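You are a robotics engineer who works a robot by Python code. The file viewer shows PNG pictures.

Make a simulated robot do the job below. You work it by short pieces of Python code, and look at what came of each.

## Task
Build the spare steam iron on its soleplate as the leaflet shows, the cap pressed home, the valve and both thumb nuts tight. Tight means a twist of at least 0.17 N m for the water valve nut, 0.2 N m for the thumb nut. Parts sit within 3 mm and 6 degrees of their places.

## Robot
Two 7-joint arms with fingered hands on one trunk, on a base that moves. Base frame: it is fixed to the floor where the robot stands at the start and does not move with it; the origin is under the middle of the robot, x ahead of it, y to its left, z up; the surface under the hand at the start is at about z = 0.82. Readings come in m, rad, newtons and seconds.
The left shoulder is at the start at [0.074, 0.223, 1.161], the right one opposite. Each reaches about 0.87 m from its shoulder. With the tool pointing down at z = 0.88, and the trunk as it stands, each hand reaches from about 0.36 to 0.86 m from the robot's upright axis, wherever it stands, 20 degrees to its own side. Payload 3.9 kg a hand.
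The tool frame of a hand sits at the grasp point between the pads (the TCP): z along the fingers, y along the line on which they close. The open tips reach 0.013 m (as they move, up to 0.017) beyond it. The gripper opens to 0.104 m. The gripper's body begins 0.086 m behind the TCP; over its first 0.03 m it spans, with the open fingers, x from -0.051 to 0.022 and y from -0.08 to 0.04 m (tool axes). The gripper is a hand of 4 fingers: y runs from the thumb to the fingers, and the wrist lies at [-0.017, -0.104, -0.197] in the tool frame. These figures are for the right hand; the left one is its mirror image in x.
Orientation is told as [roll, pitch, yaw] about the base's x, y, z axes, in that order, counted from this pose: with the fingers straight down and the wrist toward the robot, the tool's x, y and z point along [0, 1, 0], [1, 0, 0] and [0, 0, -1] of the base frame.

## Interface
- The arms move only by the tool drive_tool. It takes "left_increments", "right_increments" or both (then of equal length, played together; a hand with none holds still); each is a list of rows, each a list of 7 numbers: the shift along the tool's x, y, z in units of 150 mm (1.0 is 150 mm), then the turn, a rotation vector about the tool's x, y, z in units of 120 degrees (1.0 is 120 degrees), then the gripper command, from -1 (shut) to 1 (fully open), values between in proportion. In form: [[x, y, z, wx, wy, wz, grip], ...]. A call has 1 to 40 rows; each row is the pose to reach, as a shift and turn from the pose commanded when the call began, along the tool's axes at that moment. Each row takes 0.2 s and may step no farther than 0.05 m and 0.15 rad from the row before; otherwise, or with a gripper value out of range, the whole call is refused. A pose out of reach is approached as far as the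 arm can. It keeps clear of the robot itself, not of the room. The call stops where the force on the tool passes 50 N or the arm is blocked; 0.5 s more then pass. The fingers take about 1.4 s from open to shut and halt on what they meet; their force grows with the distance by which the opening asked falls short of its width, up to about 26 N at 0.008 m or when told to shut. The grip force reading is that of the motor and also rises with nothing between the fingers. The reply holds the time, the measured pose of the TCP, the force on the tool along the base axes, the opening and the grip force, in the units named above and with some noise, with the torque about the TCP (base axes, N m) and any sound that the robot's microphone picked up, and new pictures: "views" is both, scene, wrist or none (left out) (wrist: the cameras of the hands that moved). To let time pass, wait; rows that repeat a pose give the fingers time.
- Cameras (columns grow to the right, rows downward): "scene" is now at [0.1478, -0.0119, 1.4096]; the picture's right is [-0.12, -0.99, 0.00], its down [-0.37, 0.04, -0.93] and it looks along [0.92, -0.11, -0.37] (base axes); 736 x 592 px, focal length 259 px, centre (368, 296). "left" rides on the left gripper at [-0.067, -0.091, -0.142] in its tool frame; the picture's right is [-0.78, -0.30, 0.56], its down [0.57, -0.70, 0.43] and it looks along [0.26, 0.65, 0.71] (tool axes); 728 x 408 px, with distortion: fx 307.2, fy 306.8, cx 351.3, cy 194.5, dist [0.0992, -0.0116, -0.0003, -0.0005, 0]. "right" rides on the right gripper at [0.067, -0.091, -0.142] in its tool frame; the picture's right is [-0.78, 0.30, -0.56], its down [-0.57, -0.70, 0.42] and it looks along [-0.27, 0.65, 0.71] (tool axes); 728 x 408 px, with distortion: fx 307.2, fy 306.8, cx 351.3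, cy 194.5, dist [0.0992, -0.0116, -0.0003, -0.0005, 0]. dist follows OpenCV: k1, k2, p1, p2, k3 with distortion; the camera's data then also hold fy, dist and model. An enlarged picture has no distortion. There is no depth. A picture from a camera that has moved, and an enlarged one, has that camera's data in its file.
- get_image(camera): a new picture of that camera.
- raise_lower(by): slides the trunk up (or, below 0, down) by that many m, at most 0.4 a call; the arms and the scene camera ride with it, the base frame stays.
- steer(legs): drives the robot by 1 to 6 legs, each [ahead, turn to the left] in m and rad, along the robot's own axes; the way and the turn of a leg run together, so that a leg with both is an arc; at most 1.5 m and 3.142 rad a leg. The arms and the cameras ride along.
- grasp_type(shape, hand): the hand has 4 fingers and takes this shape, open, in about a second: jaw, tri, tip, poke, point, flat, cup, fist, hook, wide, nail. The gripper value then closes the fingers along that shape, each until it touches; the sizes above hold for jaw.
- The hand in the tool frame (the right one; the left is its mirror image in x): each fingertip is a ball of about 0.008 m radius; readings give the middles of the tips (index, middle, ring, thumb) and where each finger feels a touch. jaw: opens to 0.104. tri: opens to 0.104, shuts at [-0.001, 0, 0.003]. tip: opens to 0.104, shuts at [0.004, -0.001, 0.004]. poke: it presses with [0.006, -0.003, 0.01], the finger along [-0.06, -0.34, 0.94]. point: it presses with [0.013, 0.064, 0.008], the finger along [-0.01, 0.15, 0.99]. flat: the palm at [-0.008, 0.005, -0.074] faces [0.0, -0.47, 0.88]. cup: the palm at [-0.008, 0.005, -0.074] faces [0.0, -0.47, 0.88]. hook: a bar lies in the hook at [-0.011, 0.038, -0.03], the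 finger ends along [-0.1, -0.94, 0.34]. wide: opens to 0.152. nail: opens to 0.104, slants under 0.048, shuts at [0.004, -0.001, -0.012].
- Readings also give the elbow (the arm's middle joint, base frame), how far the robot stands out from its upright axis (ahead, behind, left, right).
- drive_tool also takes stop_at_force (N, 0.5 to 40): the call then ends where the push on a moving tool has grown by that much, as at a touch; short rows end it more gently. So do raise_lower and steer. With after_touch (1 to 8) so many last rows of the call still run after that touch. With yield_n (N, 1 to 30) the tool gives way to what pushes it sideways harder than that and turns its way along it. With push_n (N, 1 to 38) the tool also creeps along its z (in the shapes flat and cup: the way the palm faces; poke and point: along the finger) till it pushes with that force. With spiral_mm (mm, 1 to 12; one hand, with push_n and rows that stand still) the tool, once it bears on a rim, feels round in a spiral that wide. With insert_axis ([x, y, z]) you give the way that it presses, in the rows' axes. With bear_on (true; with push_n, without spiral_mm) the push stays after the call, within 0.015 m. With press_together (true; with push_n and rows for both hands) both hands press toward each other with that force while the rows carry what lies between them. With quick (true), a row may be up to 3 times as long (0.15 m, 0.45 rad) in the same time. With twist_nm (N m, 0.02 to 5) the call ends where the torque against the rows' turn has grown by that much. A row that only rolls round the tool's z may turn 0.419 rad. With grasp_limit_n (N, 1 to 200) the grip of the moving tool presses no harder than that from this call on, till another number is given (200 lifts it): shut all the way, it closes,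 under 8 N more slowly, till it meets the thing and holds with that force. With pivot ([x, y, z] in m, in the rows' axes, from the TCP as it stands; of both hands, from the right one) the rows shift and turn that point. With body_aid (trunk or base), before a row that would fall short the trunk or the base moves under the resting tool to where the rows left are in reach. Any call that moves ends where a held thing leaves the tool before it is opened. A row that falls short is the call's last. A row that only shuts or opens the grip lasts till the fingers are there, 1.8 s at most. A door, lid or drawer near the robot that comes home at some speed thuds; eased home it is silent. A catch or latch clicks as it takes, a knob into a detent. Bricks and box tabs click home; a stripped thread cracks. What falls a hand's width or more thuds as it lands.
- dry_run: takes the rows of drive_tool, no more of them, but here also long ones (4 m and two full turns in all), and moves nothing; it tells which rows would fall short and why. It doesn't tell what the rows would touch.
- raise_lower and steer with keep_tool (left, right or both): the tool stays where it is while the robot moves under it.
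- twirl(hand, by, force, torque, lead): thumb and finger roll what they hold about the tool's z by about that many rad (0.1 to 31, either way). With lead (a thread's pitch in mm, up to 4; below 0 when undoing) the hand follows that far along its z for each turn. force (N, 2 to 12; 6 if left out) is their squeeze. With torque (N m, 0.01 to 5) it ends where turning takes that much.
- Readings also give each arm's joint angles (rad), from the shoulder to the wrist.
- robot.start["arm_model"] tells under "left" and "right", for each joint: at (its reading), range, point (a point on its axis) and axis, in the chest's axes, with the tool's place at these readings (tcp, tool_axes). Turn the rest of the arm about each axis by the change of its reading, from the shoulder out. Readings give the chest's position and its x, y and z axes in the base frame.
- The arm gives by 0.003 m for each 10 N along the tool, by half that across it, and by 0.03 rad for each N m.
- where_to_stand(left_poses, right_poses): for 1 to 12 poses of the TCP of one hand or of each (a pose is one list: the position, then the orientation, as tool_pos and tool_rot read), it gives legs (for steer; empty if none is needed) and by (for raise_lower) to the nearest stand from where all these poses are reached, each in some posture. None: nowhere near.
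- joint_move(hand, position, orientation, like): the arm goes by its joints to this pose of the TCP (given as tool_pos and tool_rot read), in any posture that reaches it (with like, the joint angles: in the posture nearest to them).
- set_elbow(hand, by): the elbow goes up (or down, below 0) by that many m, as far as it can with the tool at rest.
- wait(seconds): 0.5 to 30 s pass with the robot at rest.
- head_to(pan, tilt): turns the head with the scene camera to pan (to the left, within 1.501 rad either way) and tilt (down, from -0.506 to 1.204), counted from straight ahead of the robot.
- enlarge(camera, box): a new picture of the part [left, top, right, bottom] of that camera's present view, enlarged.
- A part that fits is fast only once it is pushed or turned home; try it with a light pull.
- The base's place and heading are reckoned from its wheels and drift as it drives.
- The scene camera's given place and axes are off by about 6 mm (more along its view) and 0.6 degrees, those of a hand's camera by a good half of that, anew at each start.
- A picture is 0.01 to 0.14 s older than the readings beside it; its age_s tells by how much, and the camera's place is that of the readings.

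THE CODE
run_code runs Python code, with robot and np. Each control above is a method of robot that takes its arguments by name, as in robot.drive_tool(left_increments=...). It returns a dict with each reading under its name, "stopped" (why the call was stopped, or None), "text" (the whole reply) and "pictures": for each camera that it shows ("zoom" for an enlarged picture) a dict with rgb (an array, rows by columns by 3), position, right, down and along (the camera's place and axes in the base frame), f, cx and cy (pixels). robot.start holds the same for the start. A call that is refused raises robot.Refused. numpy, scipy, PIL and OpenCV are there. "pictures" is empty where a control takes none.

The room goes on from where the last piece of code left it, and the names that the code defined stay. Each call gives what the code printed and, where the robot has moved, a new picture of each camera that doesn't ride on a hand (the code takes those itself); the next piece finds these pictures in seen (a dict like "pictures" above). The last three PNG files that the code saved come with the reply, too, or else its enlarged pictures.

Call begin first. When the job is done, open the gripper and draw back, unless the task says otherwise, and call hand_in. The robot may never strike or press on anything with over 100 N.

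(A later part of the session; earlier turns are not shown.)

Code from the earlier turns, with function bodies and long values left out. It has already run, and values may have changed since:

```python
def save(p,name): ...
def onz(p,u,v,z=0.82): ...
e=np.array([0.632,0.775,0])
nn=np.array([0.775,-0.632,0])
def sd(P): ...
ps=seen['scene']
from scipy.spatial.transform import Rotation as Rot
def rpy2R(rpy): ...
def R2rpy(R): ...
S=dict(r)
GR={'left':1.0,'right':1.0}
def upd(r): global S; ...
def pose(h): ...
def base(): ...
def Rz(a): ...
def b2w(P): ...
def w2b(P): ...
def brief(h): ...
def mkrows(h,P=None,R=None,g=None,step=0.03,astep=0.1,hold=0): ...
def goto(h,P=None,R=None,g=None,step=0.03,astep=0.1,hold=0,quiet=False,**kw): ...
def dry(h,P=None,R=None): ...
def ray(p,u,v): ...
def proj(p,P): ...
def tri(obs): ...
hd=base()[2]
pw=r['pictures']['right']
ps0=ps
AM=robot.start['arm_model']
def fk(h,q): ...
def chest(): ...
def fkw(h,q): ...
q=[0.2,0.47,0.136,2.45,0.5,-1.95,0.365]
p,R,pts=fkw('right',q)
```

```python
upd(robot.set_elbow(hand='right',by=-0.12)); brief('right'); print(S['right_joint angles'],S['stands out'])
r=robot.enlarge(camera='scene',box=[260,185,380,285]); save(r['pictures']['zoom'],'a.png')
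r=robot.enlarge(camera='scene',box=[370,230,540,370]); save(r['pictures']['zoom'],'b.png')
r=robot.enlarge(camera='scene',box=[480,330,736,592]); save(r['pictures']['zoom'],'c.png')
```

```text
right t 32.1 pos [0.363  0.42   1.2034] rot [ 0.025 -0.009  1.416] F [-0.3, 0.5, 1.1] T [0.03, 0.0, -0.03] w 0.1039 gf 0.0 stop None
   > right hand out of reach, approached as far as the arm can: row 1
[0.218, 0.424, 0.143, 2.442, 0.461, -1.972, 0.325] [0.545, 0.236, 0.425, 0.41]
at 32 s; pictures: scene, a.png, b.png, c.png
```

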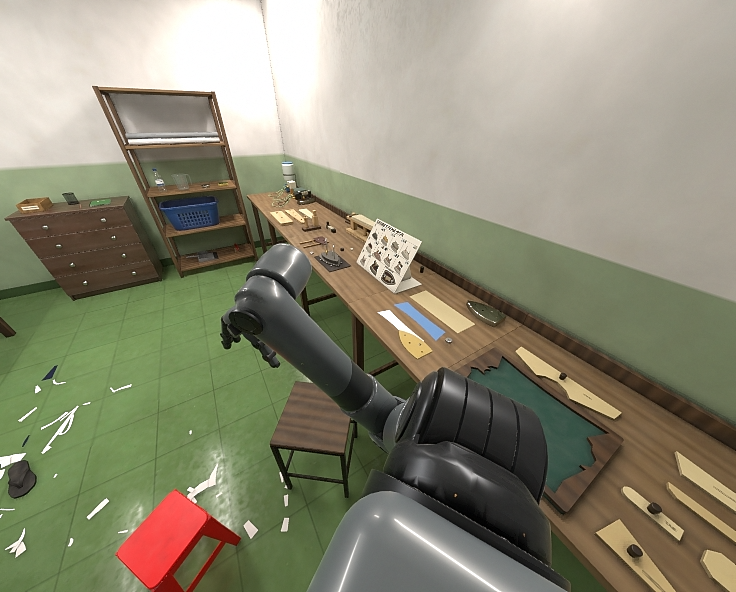

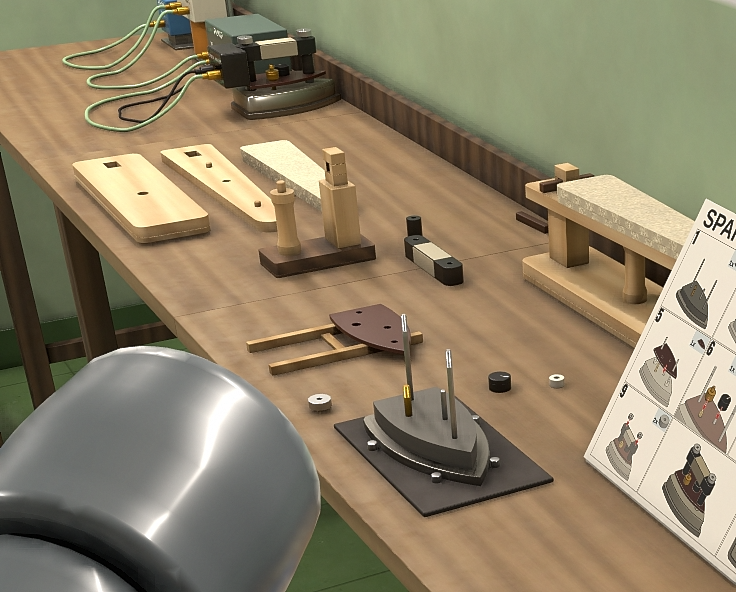

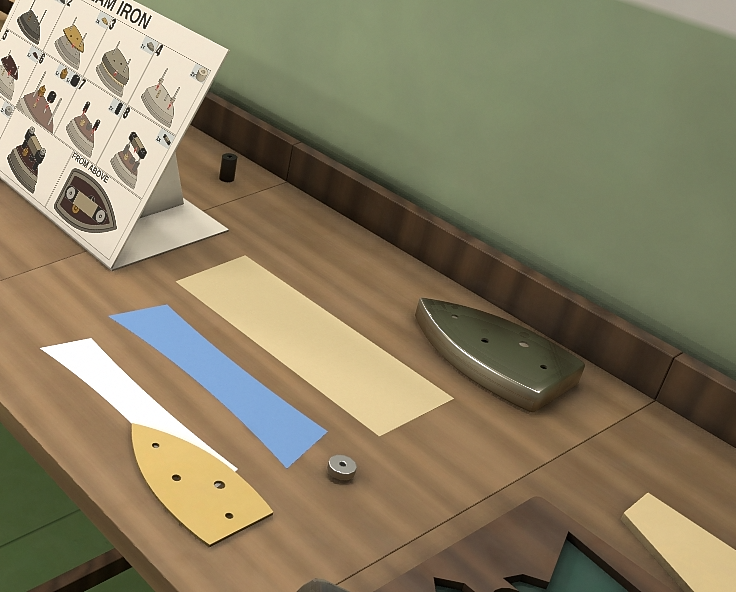

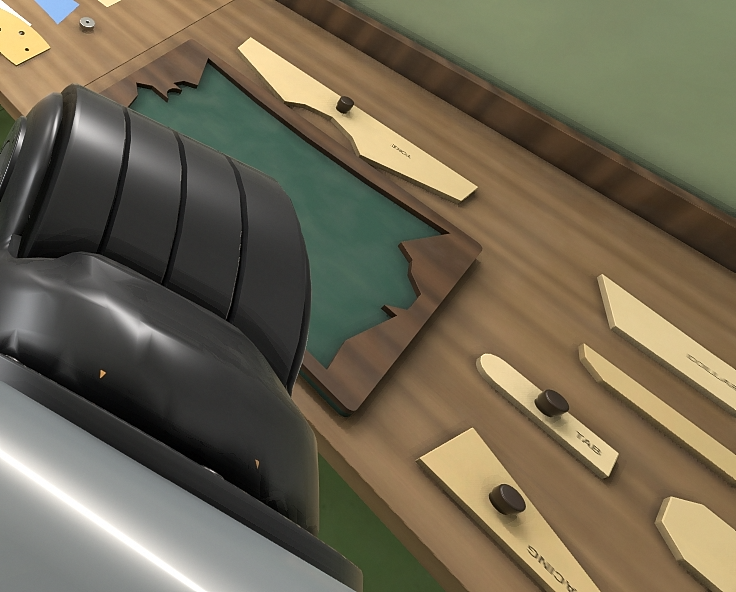

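```python
def wrap(a): return (a+np.pi)%(2*np.pi)-np.pi
def sd2w(s,d,z=0.82): return e*s+nn*(d+0.486)+np.array([0,0,z])
def turn_to(a):
    for i in range(2):
        da=wrap(a-base()[2])
        if abs(da)<0.015: break
        r=upd(robot.steer(legs=[[0,da]]))
        if r['stopped']: print('STOP',r['stopped']); return r
    return S
def drive_to(P,final=None,back=False):
    b=base(); d=np.array(P[:2])-b[:2]; a=np.arctan2(d[1],d[0])
    if back: a=wrap(a+np.pi)
    r=turn_to(a)
    if r['stopped']: return r
    b=base(); d=np.array(P[:2])-b[:2]; L=d@np.array([np.cos(b[2]),np.sin(b[2])])
    r=upd(robot.steer(legs=[[L,0]]))
    if r['stopped']: print('STOP',r['stopped']); return r
    if final is not None: r=turn_to(final)
    b=base(); print('base',b,'sd',sd(np.array([b[0],b[1],0])))
    return r
drive_to(sd2w(0.25,-0.28))
r=upd(robot.head_to(pan=-0.1,tilt=0.8))
```

```text
base [0.3247 0.069  0.203 ] sd [ 0.259 -0.278  0.   ]
at 39 s; pictures: scene
```

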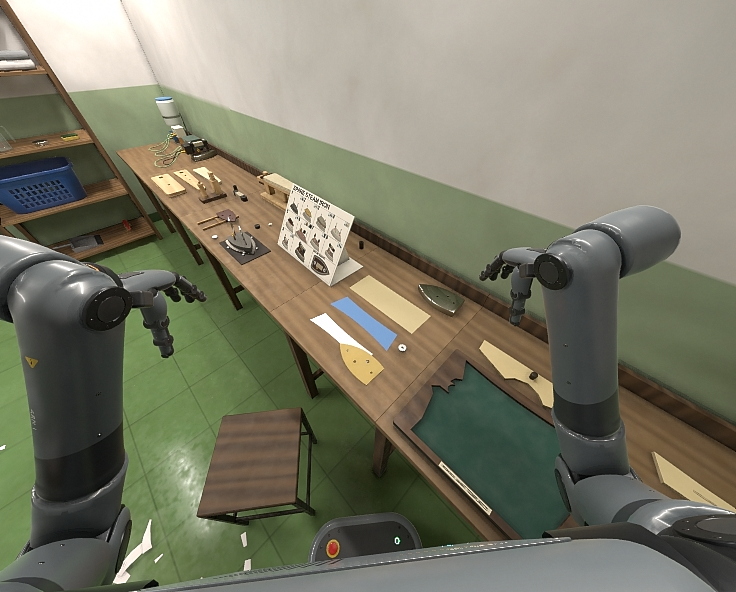

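```python
def zoom(cam,P,half=0.1,name=None,pic=None):
    p=robot.get_image(camera=cam)['pictures'][cam] if pic is None else pic
    u,v=proj(p,P); dist=(np.array(P)-p['position'])@np.array(p['along'])
    H,W=p['rgb'].shape[:2]
    hw=max(half*p['f']/dist,W/12/2.5); hh=hw*H/W
    box=[u-hw,v-hh,u+hw,v+hh]
    sx=max(0,-box[0])-max(0,box[2]-W); sy=max(0,-box[1])-max(0,box[3]-H)
    box=[int(round(x)) for x in (box[0]+sx,box[1]+sy,box[2]+sx,box[3]+sy)]
    z=robot.enlarge(camera=cam,box=box)['pictures']['zoom']
    if name: save(z,name)
    return z
G0=onz(seen['scene'],362,364); SH0=onz(seen['scene'],440,299,0.835)
print(G0,SH0)
g1=zoom('scene',G0,0.14,'a.png'); s1=zoom('scene',SH0,0.14,'b.png')
l1=zoom('scene',onz(seen['scene'],318,232,0.95),0.25,'c.png')
print(g1['f'],s1['f'],g1['rgb'].shape)
```

```text
[0.8813281  0.15056151 0.82      ] [ 1.18386848 -0.12046351  0.835     ]
2167.7 2645.5 (592, 736, 3)
at 39 s; pictures: a.png, b.png, c.png
```

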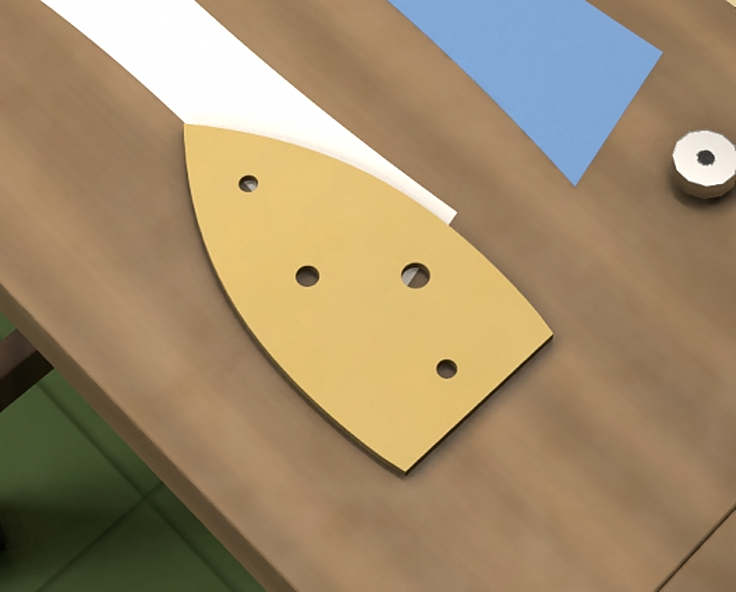

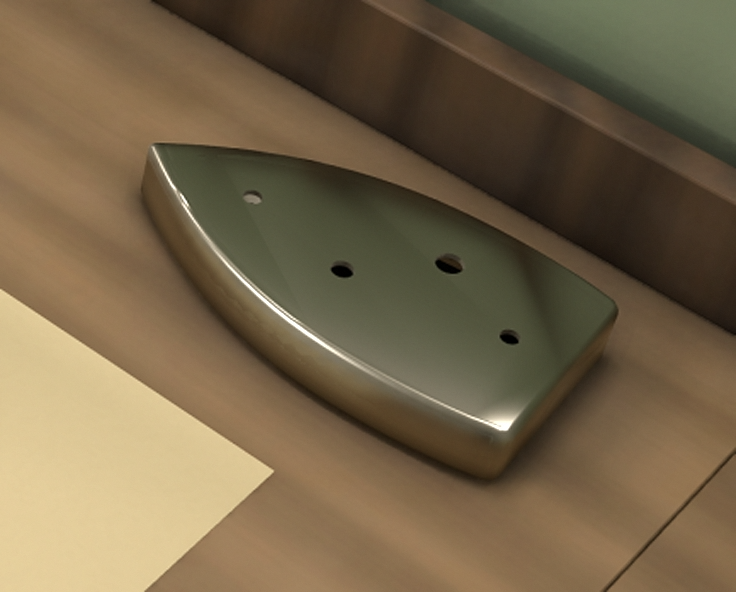

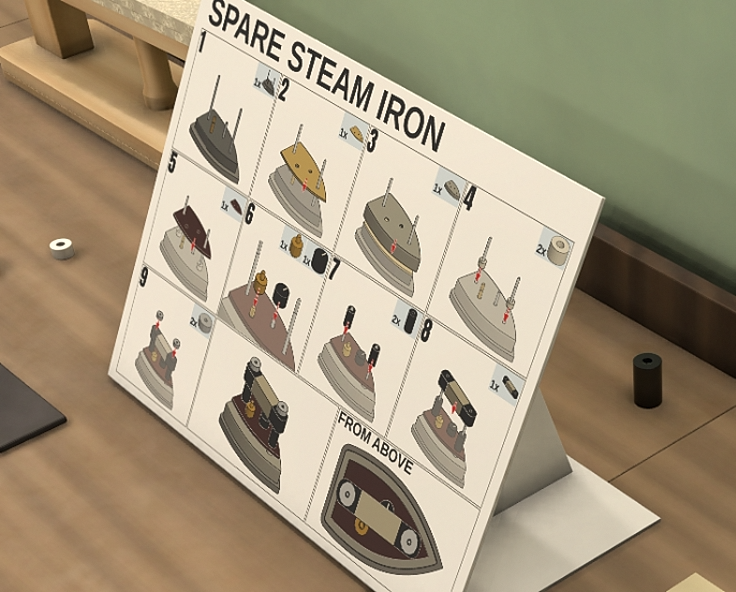

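```python
def frame2(rear,front):
    x=front-rear; x[2]=0; L=np.linalg.norm(x); x/=L; return (rear+front)/2,np.array([x,[-x[1],x[0],0],[0,0,1]]).T,L
def show(p,pts,z):
    W={k:onz(p,*v,z) for k,v in pts.items()}
    c,M,L=frame2(W['r'],W['f']); print('c',c.round(4),'yaw',np.arctan2(M[1,0],M[0,0]).round(3),'L',round(L,4))
    for k,v in W.items(): print('  ',k,(M.T@(v-c)*1000).round(1)[:2])
    return c,M
gc,gM=show(g1,dict(r=(446.5,368.5),f=(248,183.5),t=(307.5,276),v=(415.5,275.5),nose=(184,124),c1=(405,472),c2=(553,335),e1=(260,340),e2=(310,397),e3=(215,265),e4=(350,172),e5=(450,226),e6=(500,275),ra=(436,368.5),rb=(457,368.5),va=(401,275.5),vb=(430,275.5),ta=(295,276),tb=(320,276)),0.824)
sc,sM=show(s1,dict(r=(510,337),f=(252.5,197.5),t=(342,269),v=(448.5,263.5),nose=(152,145),c1=(508,436),c2=(619,305),e1=(280,310),e2=(380,385),e3=(215,245),e4=(400,188),e5=(500,230),e6=(560,265)),0.85)
print(onz(g1,705,157,0.832),onz(g1,672,157,0.832))
for z in (0.845,0.85,0.855):print(onz(s1,508,436,z))
print(onz(s1,492,481,0.82),onz(s1,141,192,0.82),onz(s1,152,145,0.85))
print([sd(onz(s1,u,v,0.82)) for u,v in [(160,5),(736,335)]])
```

```text
c [0.8879 0.1606 0.824 ] yaw 0.878 L 0.1117
   r [-55.9  -0. ]
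   f [55.9 -0. ]
   t [ 8.9 10.9]
   v [-20.1 -18.9]
   nose [95.2  0. ]
   c1 [-73.9  39.1]
   c2 [-74.3 -38.3]
   e1 [ 1.5 41.8]
   e2 [-28.6  43.9]
   e3 [37.4 33.2]
   e4 [ 31.3 -32.6]
   e5 [-14.1 -43.7]
   e6 [-42.7 -42.2]
   ra [-53.1   2.8]
   rb [-58.6  -2.8]
   va [-16.2 -14.9]
   vb [-24.  -22.9]
   ta [12.2 14.3]
   tb [5.5 7.5]
c [ 1.1857 -0.1214  0.85  ] yaw 0.948 L 0.111
   r [-55.5   0. ]
   f [55.5 -0. ]
   t [ 9.2 10.7]
   v [-19.5 -18.7]
   nose [101.4   0.9]
   c1 [-78.5  43.7]
   c2 [-78.  -41.6]
   e1 [15.4 44.5]
   e2 [-31.8  52.6]
   e3 [52.2 31.7]
   e4 [ 15.3 -42.7]
   e5 [-25.3 -47.7]
   e6 [-51.5 -46. ]
[0.94920156 0.02351453 0.832     ] [0.94786727 0.03656624 0.832     ]
[ 1.10889478 -0.16136286  0.845     ]
[ 1.1044345  -0.15963917  0.85      ]
[ 1.09997422 -0.15791547  0.855     ]
[ 1.10862051 -0.16140823  0.82      ] [ 1.24822059 -0.03841225  0.82      ] [ 1.24412429 -0.03851002  0.85      ]
[array([0.825, 0.605, 0.82 ]), array([0.549, 0.605, 0.82 ])]
at 39 s; pictures: none, as the robot has not moved
```

```python
upd(robot.raise_lower(by=-0.17)); brief('left')
r=upd(robot.head_to(pan=0,tilt=0.7))
g2=zoom('scene',gc+gM@[-0.05,0.01,0],0.06,'a.png')
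z=zoom('scene',pose('left')[0],0.1,'b.png')
upd(robot.grasp_type(shape='nail',hand='right'))
goto('right',g=-0.3,hold=3)
print(S['right_fingertips'])
z=zoom('scene',pose('right')[0],0.07,'c.png')
```

```text
left t 42.0 pos [0.7099 0.447  1.0426] rot [0.001 0.002 0.201] F [0.7, 0.2, -0.1] T [0.0, -0.01, -0.04] w 0.1037 gf 0.1 stop None
right t 46.1 pos [ 0.8476 -0.1294  1.0343] rot [ 0.025 -0.008  0.19 ] F [-0.6, 0.7, 0.4] T [-0.03, -0.01, -0.01] w 0.0364 gf 0.0 stop None
   > left_mean force: [0.06, 0.08, -0.11]
   > right_mean force: [-0.08, 0.02, 0.02]
   > right joints allow a turn about the tool's z of: [1.92, -3.84]
[[0.0091, 0.0248, -0.0122], [-0.011, -0.0034, -0.0452], [-0.0295, -0.0078, -0.0545], [-0.0001, -0.0267, -0.0121]]
at 46 s; pictures: scene, a.png, b.png, c.png
```

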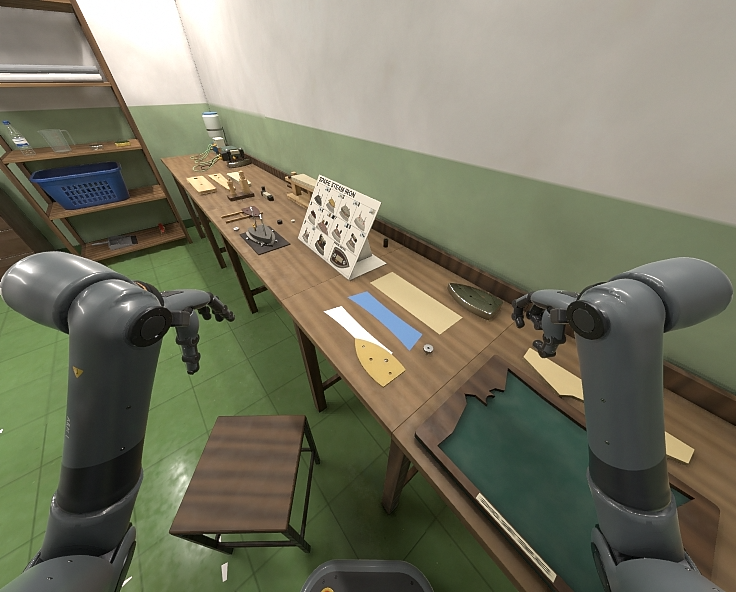

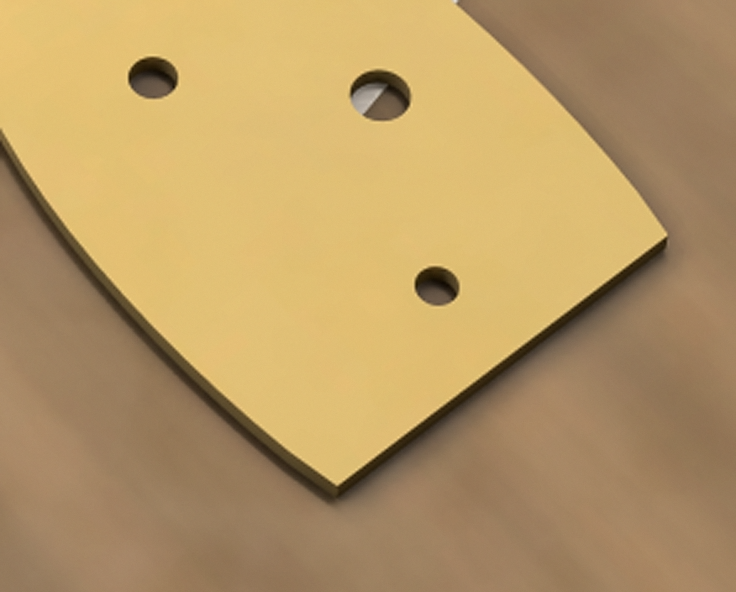

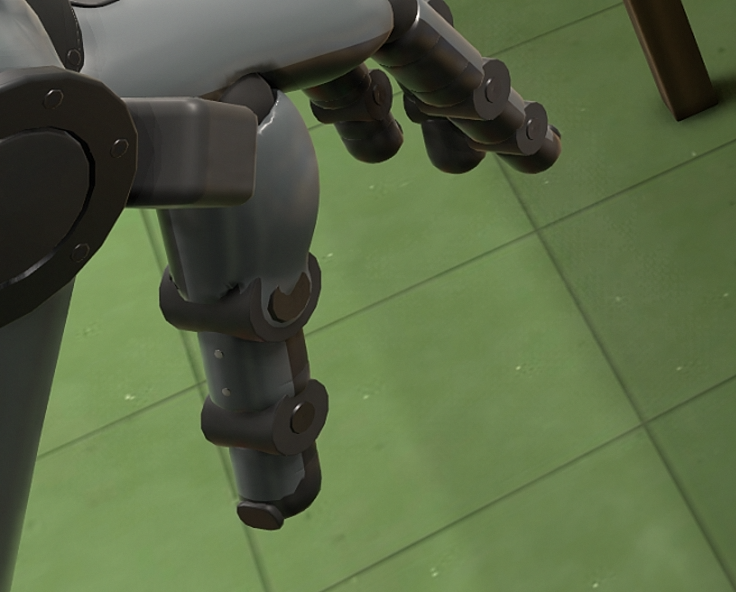

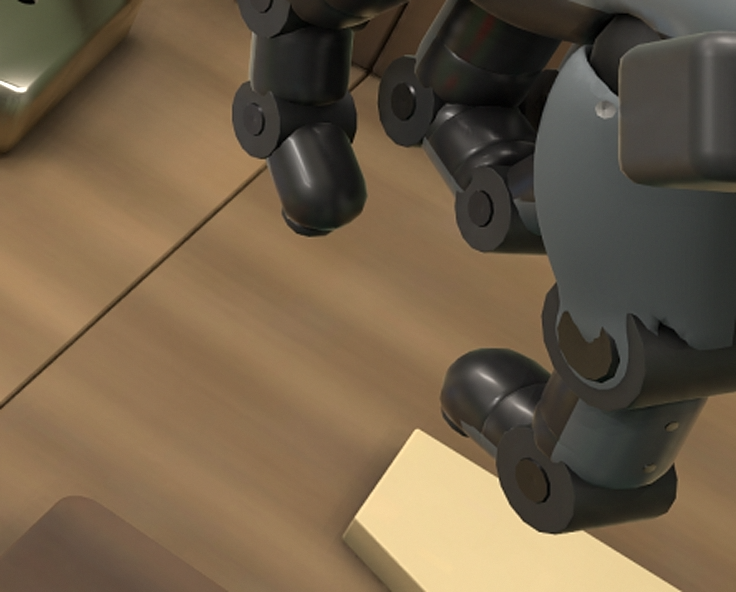

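```python
upd(robot.grasp_type(shape='jaw',hand='right')); GR['right']=1.0
upd(robot.grasp_type(shape='tip',hand='left')); GR['left']=1.0
N0=np.array([0.949,0.0235,0.832])
Rl=rpy2R([0,0,-0.5])
dry('left',N0+[0,0,0.1],Rl)
r=goto('left',N0+[0,0,0.1],Rl,g=0.0,views='wrist')
print(S['left_fingertips'],S['left_joint angles'],S['left_elbow'])
w1=r['pictures']['left']; save(w1,'a.png')
n1=zoom('left',N0,0.06,'b.png')
```

```text
every row is in reach
left fingertips at the last pose, as now bent (base frame): [[0.994, -0.015, 0.929], [0.951, 0.035, 0.973], [0.956, 0.054, 0.98], [0.896, 0.052, 0.931]]
left t 52.0 pos [0.9475 0.0239 0.9314] rot [-0.002 -0.002 -0.497] F [0.2, 0.8, 0.2] T [-0.03, -0.01, -0.02] w 0.0509 gf 0.0 stop None
   > left joints allow a turn about the tool's z of: [1.222, -1.222]
[[-0.0101, 0.0337, 0.0033], [0.0113, -0.0038, -0.046], [0.031, -0.0071, -0.0541], [-0.0001, -0.0342, 0.003]] [1.037, 0.173, -0.972, 1.422, 0.634, -1.208, 0.569] [0.6196, 0.3339, 1.0586]
at 52 s; pictures: scene, a.png, b.png
```

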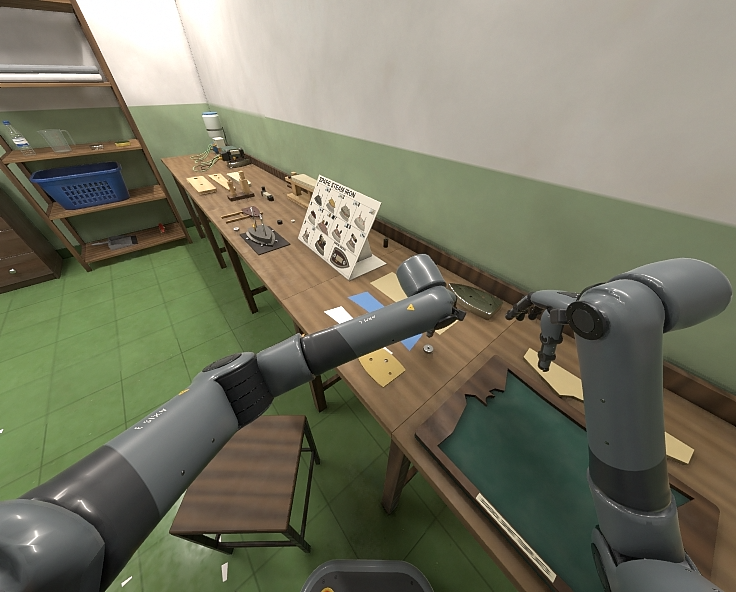

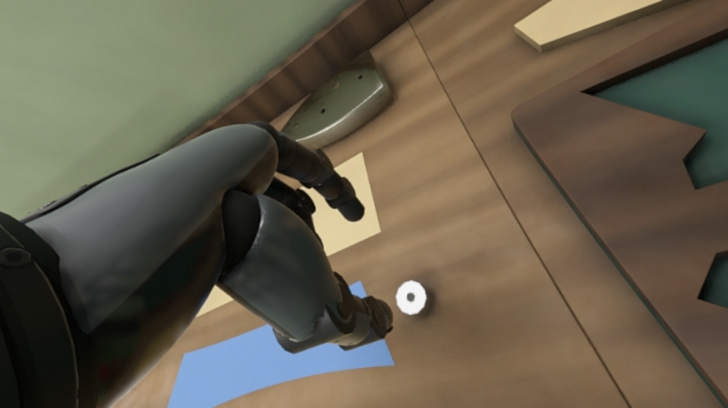

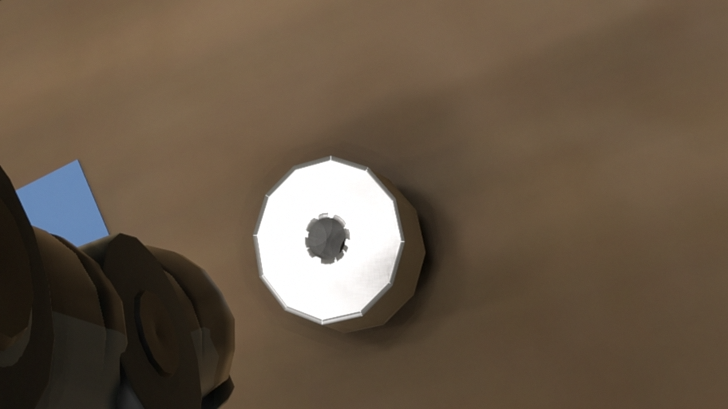

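```python
print(onz(n1,329,240,0.832),onz(n1,404,241,0.832),onz(n1,425,252,0.82),onz(n1,254,237,0.832),onz(n1,331,156,0.832),onz(n1,325,324,0.832))
r=goto('left',N0+[0,0,0.04],Rl,views='wrist')
n2=zoom('left',N0,0.06,'b.png',pic=r['pictures']['left'])
z=zoom('scene',N0+[0,0,0.02],0.08,'c.png')
```

```text
[0.9516252  0.03133756 0.832     ] [0.94083046 0.02437771 0.832     ] [0.94204877 0.024691   0.82      ] [0.96324669 0.03844354 0.832     ] [0.95898116 0.01992392 0.832     ] [0.94488627 0.04242964 0.832     ]
left t 55.1 pos [0.9476 0.0246 0.8711] rot [ 0.     0.    -0.498] F [-0.3, -0.5, 0.5] T [0.04, -0.02, 0.01] w 0.0509 gf 0.0 stop None
   > left joints allow a turn about the tool's z of: [1.047, -1.047]
at 55 s; pictures: scene, b.png, c.png
```

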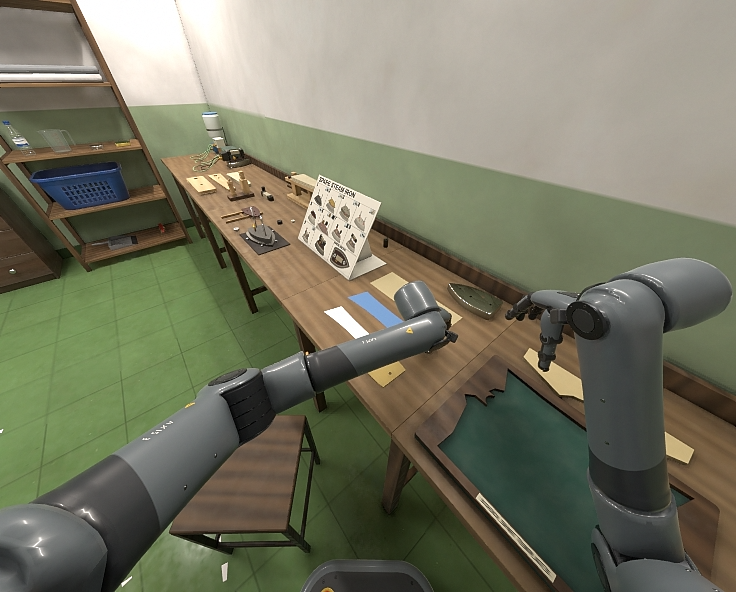

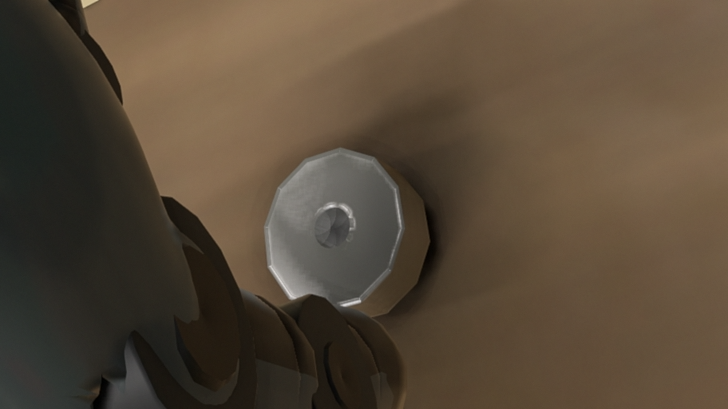

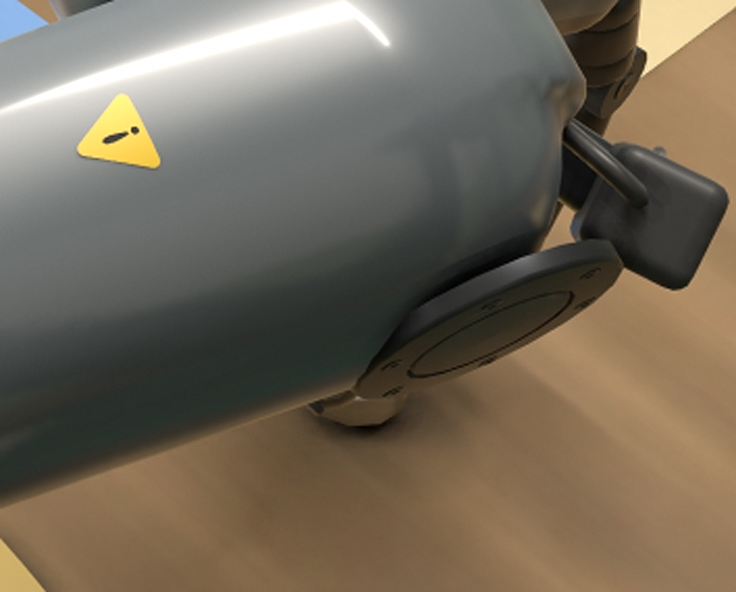

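```python
N1=np.array([0.952,0.031,0.832])
r=goto('left',N1+[0,0,0.08],rpy2R([0,0,-1.4]),views='wrist')
n3=zoom('left',N1,0.05,'a.png',pic=r['pictures']['left'])
r=goto('left',N1+[0,0,0.08],rpy2R([0,0,0.4]),views='wrist')
n4=zoom('left',N1,0.05,'b.png',pic=r['pictures']['left'])
```

```text
left t 59.7 pos [0.9541 0.0296 0.9132] rot [-1.000e-03  3.000e-03 -1.405e+00] F [-1.1, 0.3, -0.3] T [0.0, 0.0, -0.01] w 0.0509 gf 0.0 stop None
   > left joints allow a turn about the tool's z of: [0.175, -2.269]
left t 64.1 pos [0.9533 0.0309 0.9113] rot [-0.003  0.     0.406] F [-0.1, 0.3, 0.0] T [-0.04, -0.02, -0.03] w 0.0509 gf 0.0 stop None
   > left joints allow a turn about the tool's z of: [2.094, -0.349]
at 64 s; pictures: scene, a.png, b.png
```

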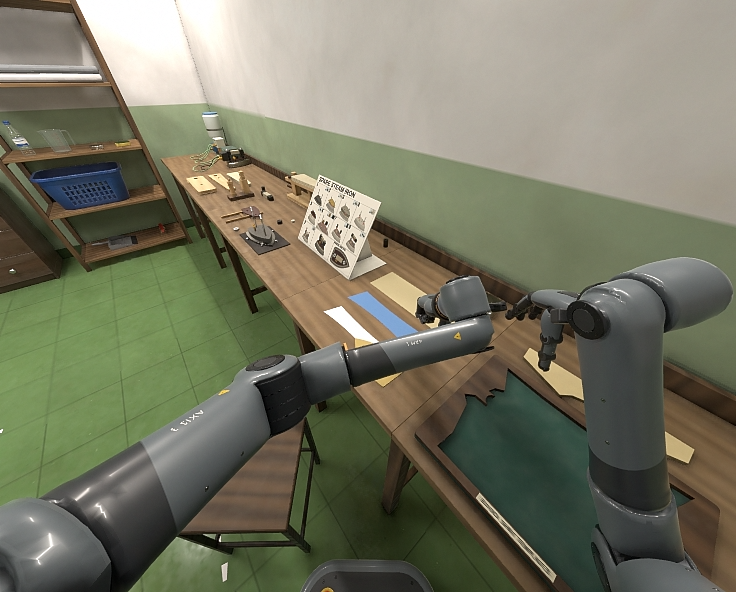

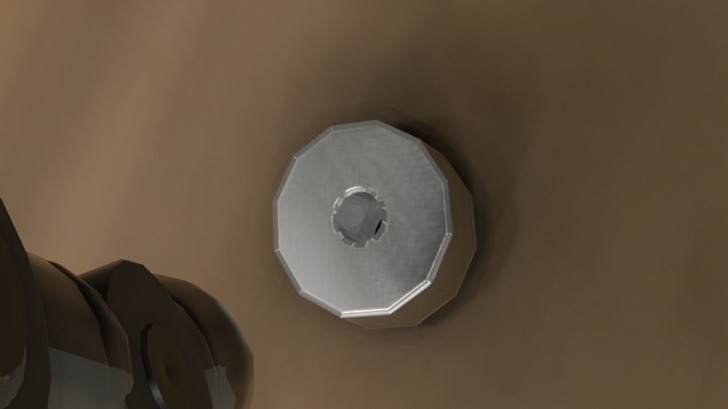

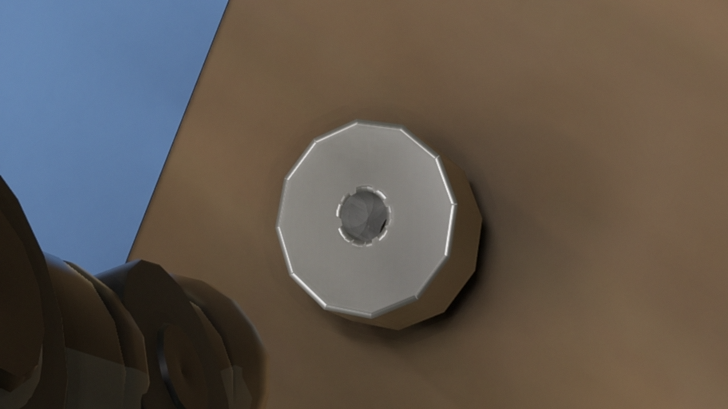

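```python
obs=[(n1,329,240),(n2,335,225),(n3,360,217),(n4,365,217)]
X,res=tri(obs); print(X,res)
for p,u,v in obs: print(onz(p,u,v,0.832).round(4))
Rl=rpy2R([0,0,-0.5])
T=X-Rl@[-0.004,0,0]
goto('left',[T[0],T[1],0.86],Rl)
r=goto('left',[T[0],T[1],0.822],Rl,step=0.004,stop_at_force=3,views='wrist')
print(S['left_fingertips'])
save(r['pictures']['left'],'a.png')
```

```text
[0.95233716 0.0309806  0.8310811 ] [0.0005, 0.002, 0.0015, 0.0015]
[0.9516 0.0313 0.832 ]
[0.9524 0.029  0.832 ]
[0.9532 0.0322 0.832 ]
[0.9506 0.031  0.832 ]
left t 68.6 pos [0.953  0.0347 0.8609] rot [ 0.001 -0.004 -0.508] F [0.3, 0.0, -0.3] T [-0.02, -0.02, -0.02] w 0.0509 gf 0.0 stop None
   > left joints allow a turn about the tool's z of: [1.047, -1.222]
left t 70.9 pos [0.9546 0.0341 0.8335] rot [-0.004  0.004 -0.502] F [-0.1, 0.3, 0.5] T [0.02, 0.0, 0.02] w 0.0506 gf 0.1 stop stopped in row 9 (left hand): the force on the tool changed by as much as was asked; the commanded pose now lies on the row's line, as far along as the tool got
   > left_touch: [[-0.0143, 0.0341, 0.0124], -, -, -]
   > left joints allow a turn about the tool's z of: [1.047, -1.222]
   > stopped in row 9 (left hand): the force on the tool changed by as much as was asked; the commanded pose now lies on the row's line, as far along as the tool got
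[[-0.0101, 0.0337, 0.0033], [0.0113, -0.0038, -0.046], [0.031, -0.0071, -0.0541], [-0.0001, -0.0342, 0.003]]
at 71 s; pictures: scene, a.png
```

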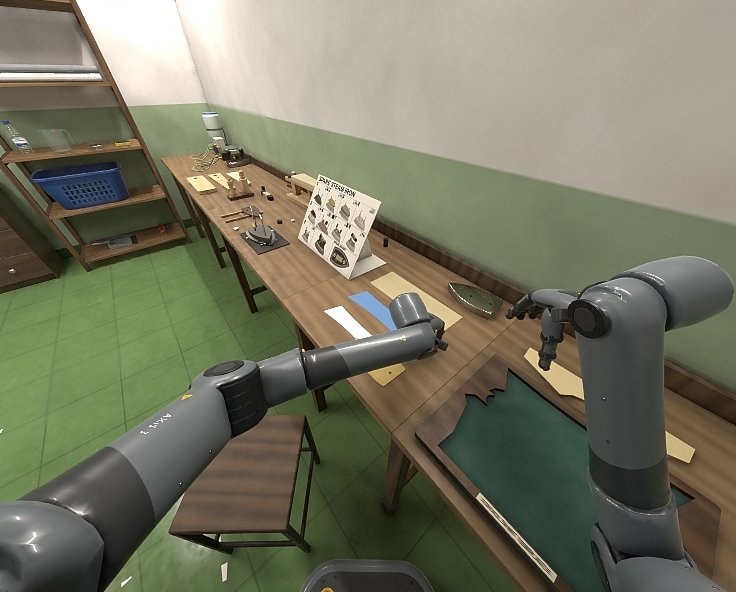

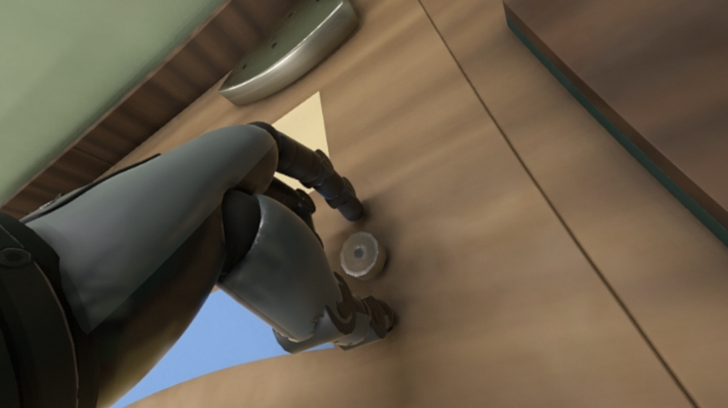

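```python
def grip(h,g,n=1,**kw):
    GR[h]=g
    r=upd(robot.drive_tool(**{h+'_increments':[[0,0,0,0,0,0,g]]*n},**kw)); brief(h); return r
def rel(h,dP,**kw):
    p,R=pose(h); return goto(h,p+np.array(dP),R,**kw)
rel('left',[0,0,0.001])
grip('left',-1,2,grasp_limit_n=12)
print(S['left_fingertips'])
r=rel('left',[0,0,0.04],step=0.008,views='wrist')
z=zoom('left',pose('left')[0],0.05,'a.png')
```

```text
left t 73.3 pos [0.9547 0.0345 0.8335] rot [-0.003  0.004 -0.497] F [-0.6, 0.3, 0.1] T [0.02, 0.05, 0.03] w 0.0527 gf 0.1 stop None
   > left joints allow a turn about the tool's z of: [1.047, -1.222]
left t 75.6 pos [0.9531 0.034  0.8344] rot [-0.003  0.004 -0.497] F [0.1, 0.1, 0.2] T [0.02, 0.03, 0.03] w 0.0235 gf 11.6 stop None
   > left_mean force: [0.02, 0.12, 0.27]
   > left_touch: [[-0.0074, 0.0124, 0.0027], -, -, [0.0018, -0.0132, 0.0018]]
   > right_mean force: [0.09, -0.09, -0.15]
   > left joints allow a turn about the tool's z of: [1.047, -1.222]
[[-0.0077, 0.0163, 0.0033], [0.011, -0.0031, -0.053], [0.03, -0.0071, -0.0605], [0.0018, -0.0191, 0.0013]]
left t 77.2 pos [0.9544 0.0342 0.8731] rot [-0.002  0.003 -0.496] F [0.0, -0.4, 0.7] T [-0.01, 0.0, 0.02] w 0.0235 gf 11.8 stop None
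   > left_touch: [[-0.0085, 0.0124, 0.0036], -, -, [0.0003, -0.0129, 0.0017]]
   > left joints allow a turn about the tool's z of: [1.047, -1.222]
at 77 s; pictures: scene, a.png
```

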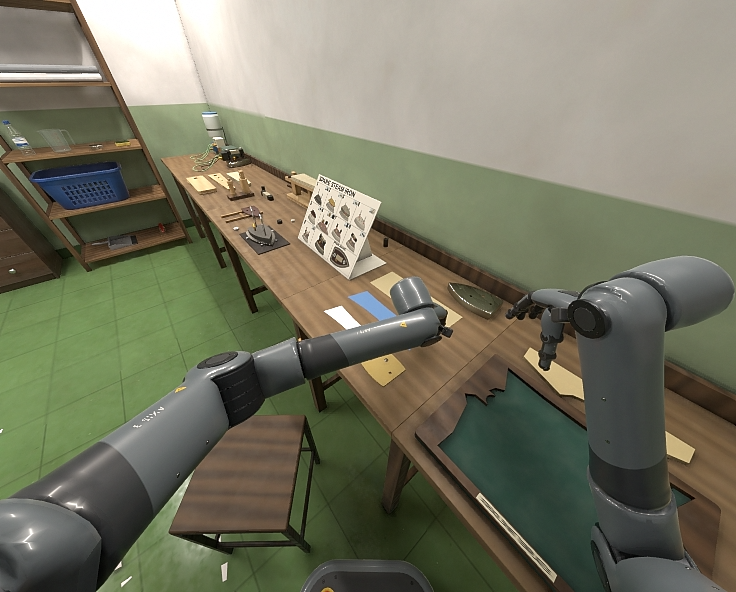

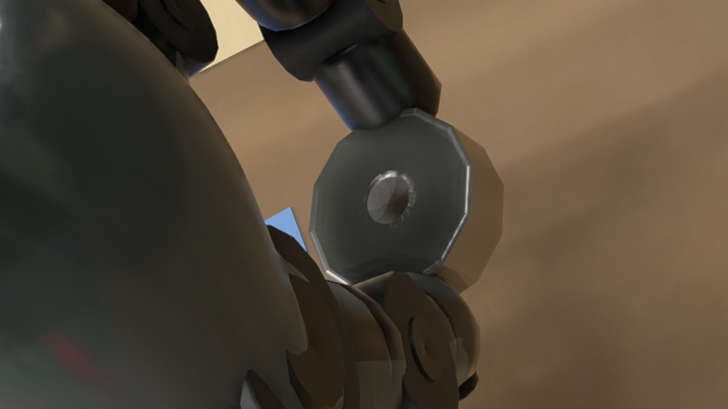

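```python
r=goto('left',[0.9,0.2,0.9],rpy2R([0,0,-0.9]))
z=zoom('scene',pose('left')[0],0.04,'a.png')
print(S['left_fingertips'])
```

```text
left t 81.1 pos [0.9    0.1997 0.9015] rot [ 0.002  0.002 -0.902] F [0.7, 0.5, 0.1] T [0.02, 0.03, -0.03] w 0.0237 gf 12.0 stop None
   > left_touch: [[-0.0074, 0.0125, 0.0029], -, -, [-0.0003, -0.0135, 0.0025]]
   > left joints allow a turn about the tool's z of: [1.745, -1.92]
[[-0.0086, 0.0168, 0.0038], [0.0105, -0.0017, -0.0568], [0.0292, -0.0056, -0.0638], [0.0, -0.0189, 0.0018]]
at 81 s; pictures: scene, a.png
```

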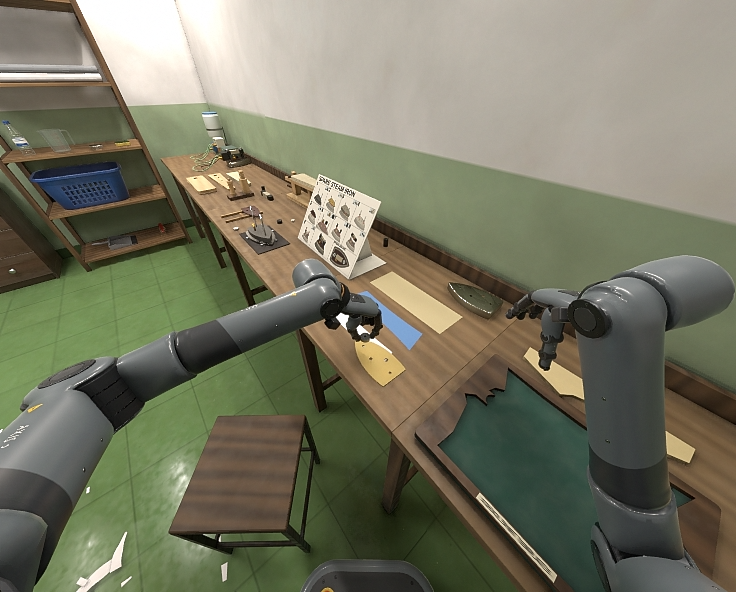

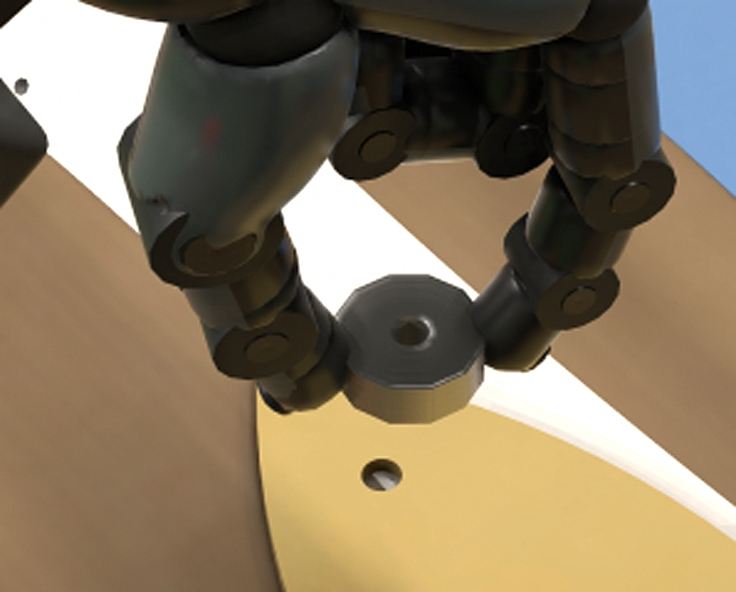

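```python
def park(h,z=None):
    sgn=1 if h=='left' else -1
    cz=S['chest position'][2]
    return goto(h,b2w([0.48,0.3*sgn,cz-0.15 if z is None else z]),rpy2R([0,0,base()[2]]))
rel('left',[0,0,0.1]); park('left'); print(S['left_joint angles'],S['left_elbow'])
turn_to(0.887)
print(S['text'])
r=upd(robot.head_to(pan=-0.6,tilt=0.8))
```

```text
left t 84.3 pos [0.8988 0.1997 1.0021] rot [ 0.001  0.003 -0.9  ] F [-0.2, 0.2, 0.6] T [-0.02, -0.01, 0.0] w 0.0237 gf 11.9 stop None
   > left_touch: [[-0.0077, 0.0118, 0.0029], -, -, [0.0001, -0.013, 0.0021]]
   > left joints allow a turn about the tool's z of: [1.92, -2.967]
left t 87.1 pos [0.7382 0.4608 1.0396] rot [-0.005 -0.001  0.199] F [1.2, 0.4, -0.8] T [0.03, 0.01, 0.0] w 0.0237 gf 11.9 stop None
   > left_touch: [[-0.0083, 0.0115, 0.003], -, -, [0.0001, -0.0137, 0.0024]]
   > left joints allow a turn about the tool's z of: [3.84, -2.094]
[0.321, 2.213, -0.421, 2.485, 1.29, -0.644, 1.124] [0.3116, 0.5365, 1.3575]
time: 89.5
left_tool_pos: [0.3968, 0.6329, 1.0381]
left_tool_rot: [0.0, 0.002, 0.886]
left_ft_force: [0.2, 0.3, -0.3]
left_torque: [-0.01, -0.04, -0.01]
left_grip_width: 0.0237
left_finger_force: 12.1
left_shape: tip
left_fingertips: [[-0.0086, 0.0168, 0.0038], [0.0105, -0.0017, -0.0568], [0.0292, -0.0056, -0.0638], [0.0, -0.0189, 0.0018]]
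left_touch: [[-0.0084, 0.0122, 0.0039], -, -, [-0.0001, -0.0133, 0.0013]]
left_joint angles: [0.319, 2.211, -0.421, 2.484, 1.29, -0.646, 1.121]
left_elbow: [0.0191, 0.4202, 1.3545]
right_tool_pos: [0.8565, 0.2449, 1.0355]
right_tool_rot: [0.024, -0.008, 0.876]
right_ft_force: [1.0, -0.6, -0.1]
right_torque: [-0.01, 0.0, -0.02]
right_grip_width: 0.0974
right_finger_force: 0.2
right_shape: jaw
right_fingertips: [[0.0119, 0.0595, 0.0027], [-0.0109, 0.0604, 0.0038], [-0.0348, 0.0594, 0.0008], [0.0002, -0.0606, 0.0013]]
right_joint angles: [0.223, 0.426, 0.147, 2.442, 0.464, -1.979, 0.325]
right_elbow: [0.6995, -0.0165, 0.9414]
trunk travel left (down, up): [-0.641, 0.299]
robot x, y, heading: [0.3316, 0.0704, 0.894]
stands out: [0.545, 0.235, 0.541, 0.411]
chest position: [0.3284, 0.0694, 1.1879]
chest axes: [[0.6304, 0.7763, -0.0003], [-0.7763, 0.6304, 0.0002], [0.0004, 0.0001, 1.0]]
head pan, tilt: [-0.002, 0.702]
at 91 s; pictures: scene
```

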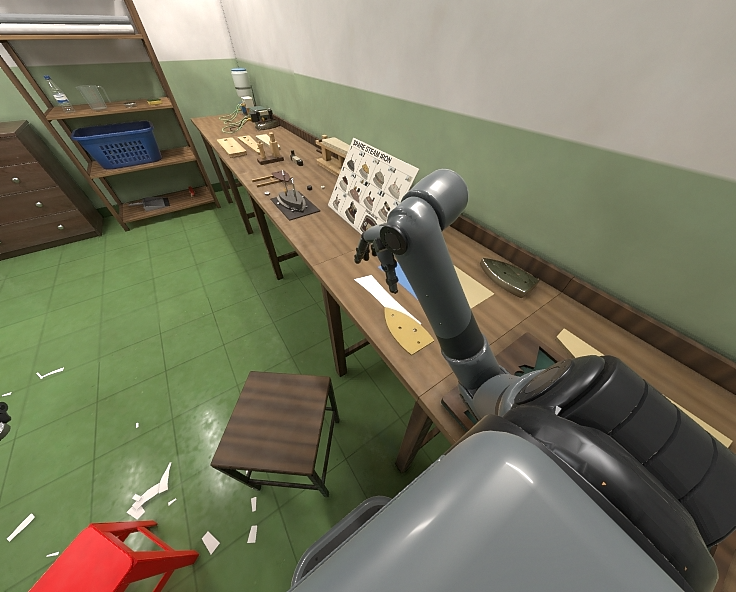

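```python
upd(robot.set_elbow(hand='right',by=0.15)); print(S['right_elbow'])
Rg=rpy2R([0,0,0.878+np.pi/2])
Tg=gc+gM@[-0.02,0,0]
dry('right',[Tg[0],Tg[1],0.95],Rg)
r=goto('right',[Tg[0],Tg[1],0.95],Rg,g=1.0,views='wrist'); print(S['right_joint angles'],S['right_elbow'])
wa=r['pictures']['right']; save(wa,'a.png')
ga=zoom('right',gc,0.13,'b.png',pic=wa)
```

```text
[0.7713, -0.166, 1.0811]
every row is in reach
right fingertips at the last pose, as now bent (base frame): [[0.823, 0.173, 0.947], [0.837, 0.191, 0.946], [0.852, 0.209, 0.949], [0.922, 0.106, 0.949]]
right t 98.0 pos [0.8759 0.1435 0.9492] rot [-4.00e-03 -2.00e-03  2.45e+00] F [0.1, -0.3, -0.4] T [-0.01, 0.0, 0.02] w 0.0974 gf 0.1 stop None
   > left_touch: [[-0.0078, 0.0113, 0.0031], -, -, [0.0007, -0.014, 0.003]]
   > right joints allow a turn about the tool's z of: [1.396, -2.269]
[-0.101, 1.075, 0.344, 2.016, 1.831, -1.749, -1.148] [0.7505, -0.1744, 1.0558]
at 98 s; pictures: scene, a.png, b.png
```

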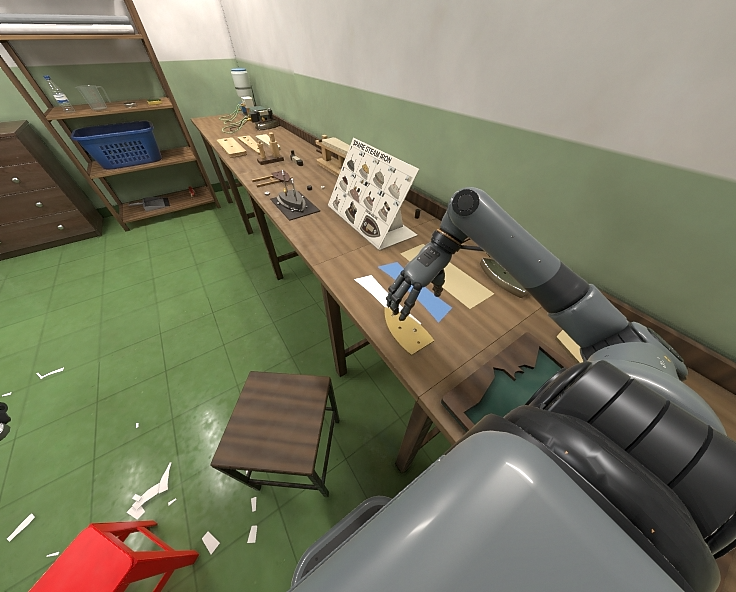

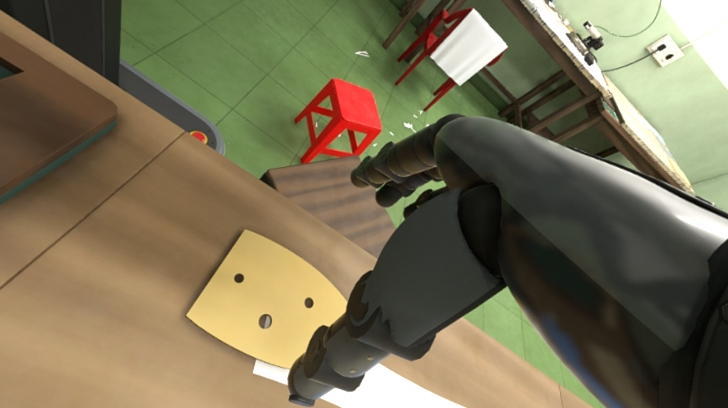

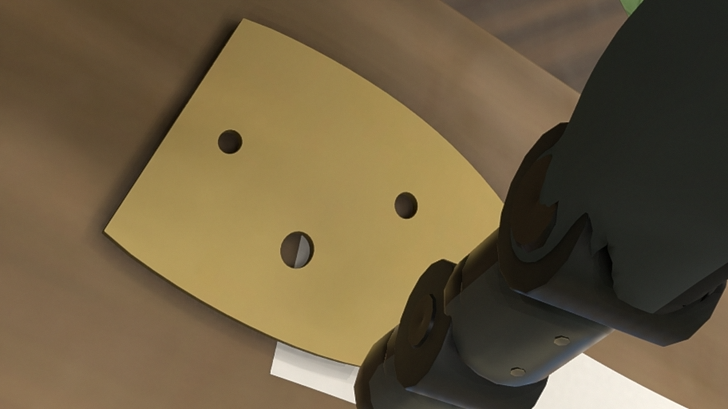

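```python
GM=dict(r=(-56,0),f=(56,0),t=(9,11),v=(-20,-19),c1=(-74,38.7),c2=(-74,-38.7),nose=(95,0))
def fitW(W,model):
    A=np.array([model[k] for k in W])/1000.; B=np.array([W[k][:2] for k in W])
    a=A-A.mean(0); b=B-B.mean(0)
    th=np.arctan2((a[:,0]*b[:,1]-a[:,1]*b[:,0]).sum(),(a*b).sum())
    M=Rz(th); c=B.mean(0)-M[:2,:2]@A.mean(0)
    sc_=np.sqrt((b*b).sum()/(a*a).sum())
    print('c',c.round(4),'yaw',round(th,4),'scale',round(sc_,4),'res mm',(np.linalg.norm(A@M[:2,:2].T+c-B,axis=1)*1000).round(1))
    return np.array([c[0],c[1],np.mean([W[k][2] for k in W])]),th
def fit2d(p,pts,z,model=GM): return fitW({k:onz(p,*v,z) for k,v in pts.items()},model)
gc,gy=fit2d(ga,dict(r=(230,141.5),t=(406,205),v=(297,250),c1=(243,18),c2=(104,231)),0.825)
Rg=rpy2R([0,0,gy+np.pi/2]); Tg=gc+Rz(gy)@[-0.02,0,0]
r=goto('right',[Tg[0],Tg[1],0.85],Rg,views='wrist'); print(S['right_elbow'],S['right_fingertips'])
gb=zoom('right',gc+Rz(gy)@[-0.03,0,0],0.13,'a.png',pic=r['pictures']['right'])
z=zoom('scene',gc,0.12,'b.png')
```

```text
c [0.8913 0.1652] yaw 0.8869 scale 1.0145 res mm [0.2 0.6 0.5 0.9 0.8]
right t 101.5 pos [0.8792 0.1501 0.8506] rot [ 2.000e-03 -1.000e-03  2.456e+00] F [0.6, -0.6, -0.5] T [0.0, -0.02, 0.0] w 0.0974 gf 0.1 stop None
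   > left_touch: [[-0.0081, 0.0112, 0.0025], -, -, [-0.0007, -0.0142, 0.0028]]
   > right joints allow a turn about the tool's z of: [3.491, -2.269]
[0.7368, -0.1706, 1.0287] [[0.0119, 0.0595, 0.0027], [-0.0109, 0.0604, 0.0038], [-0.0348, 0.0594, 0.0008], [0.0002, -0.0606, 0.0013]]
at 102 s; pictures: scene, a.png, b.png
```

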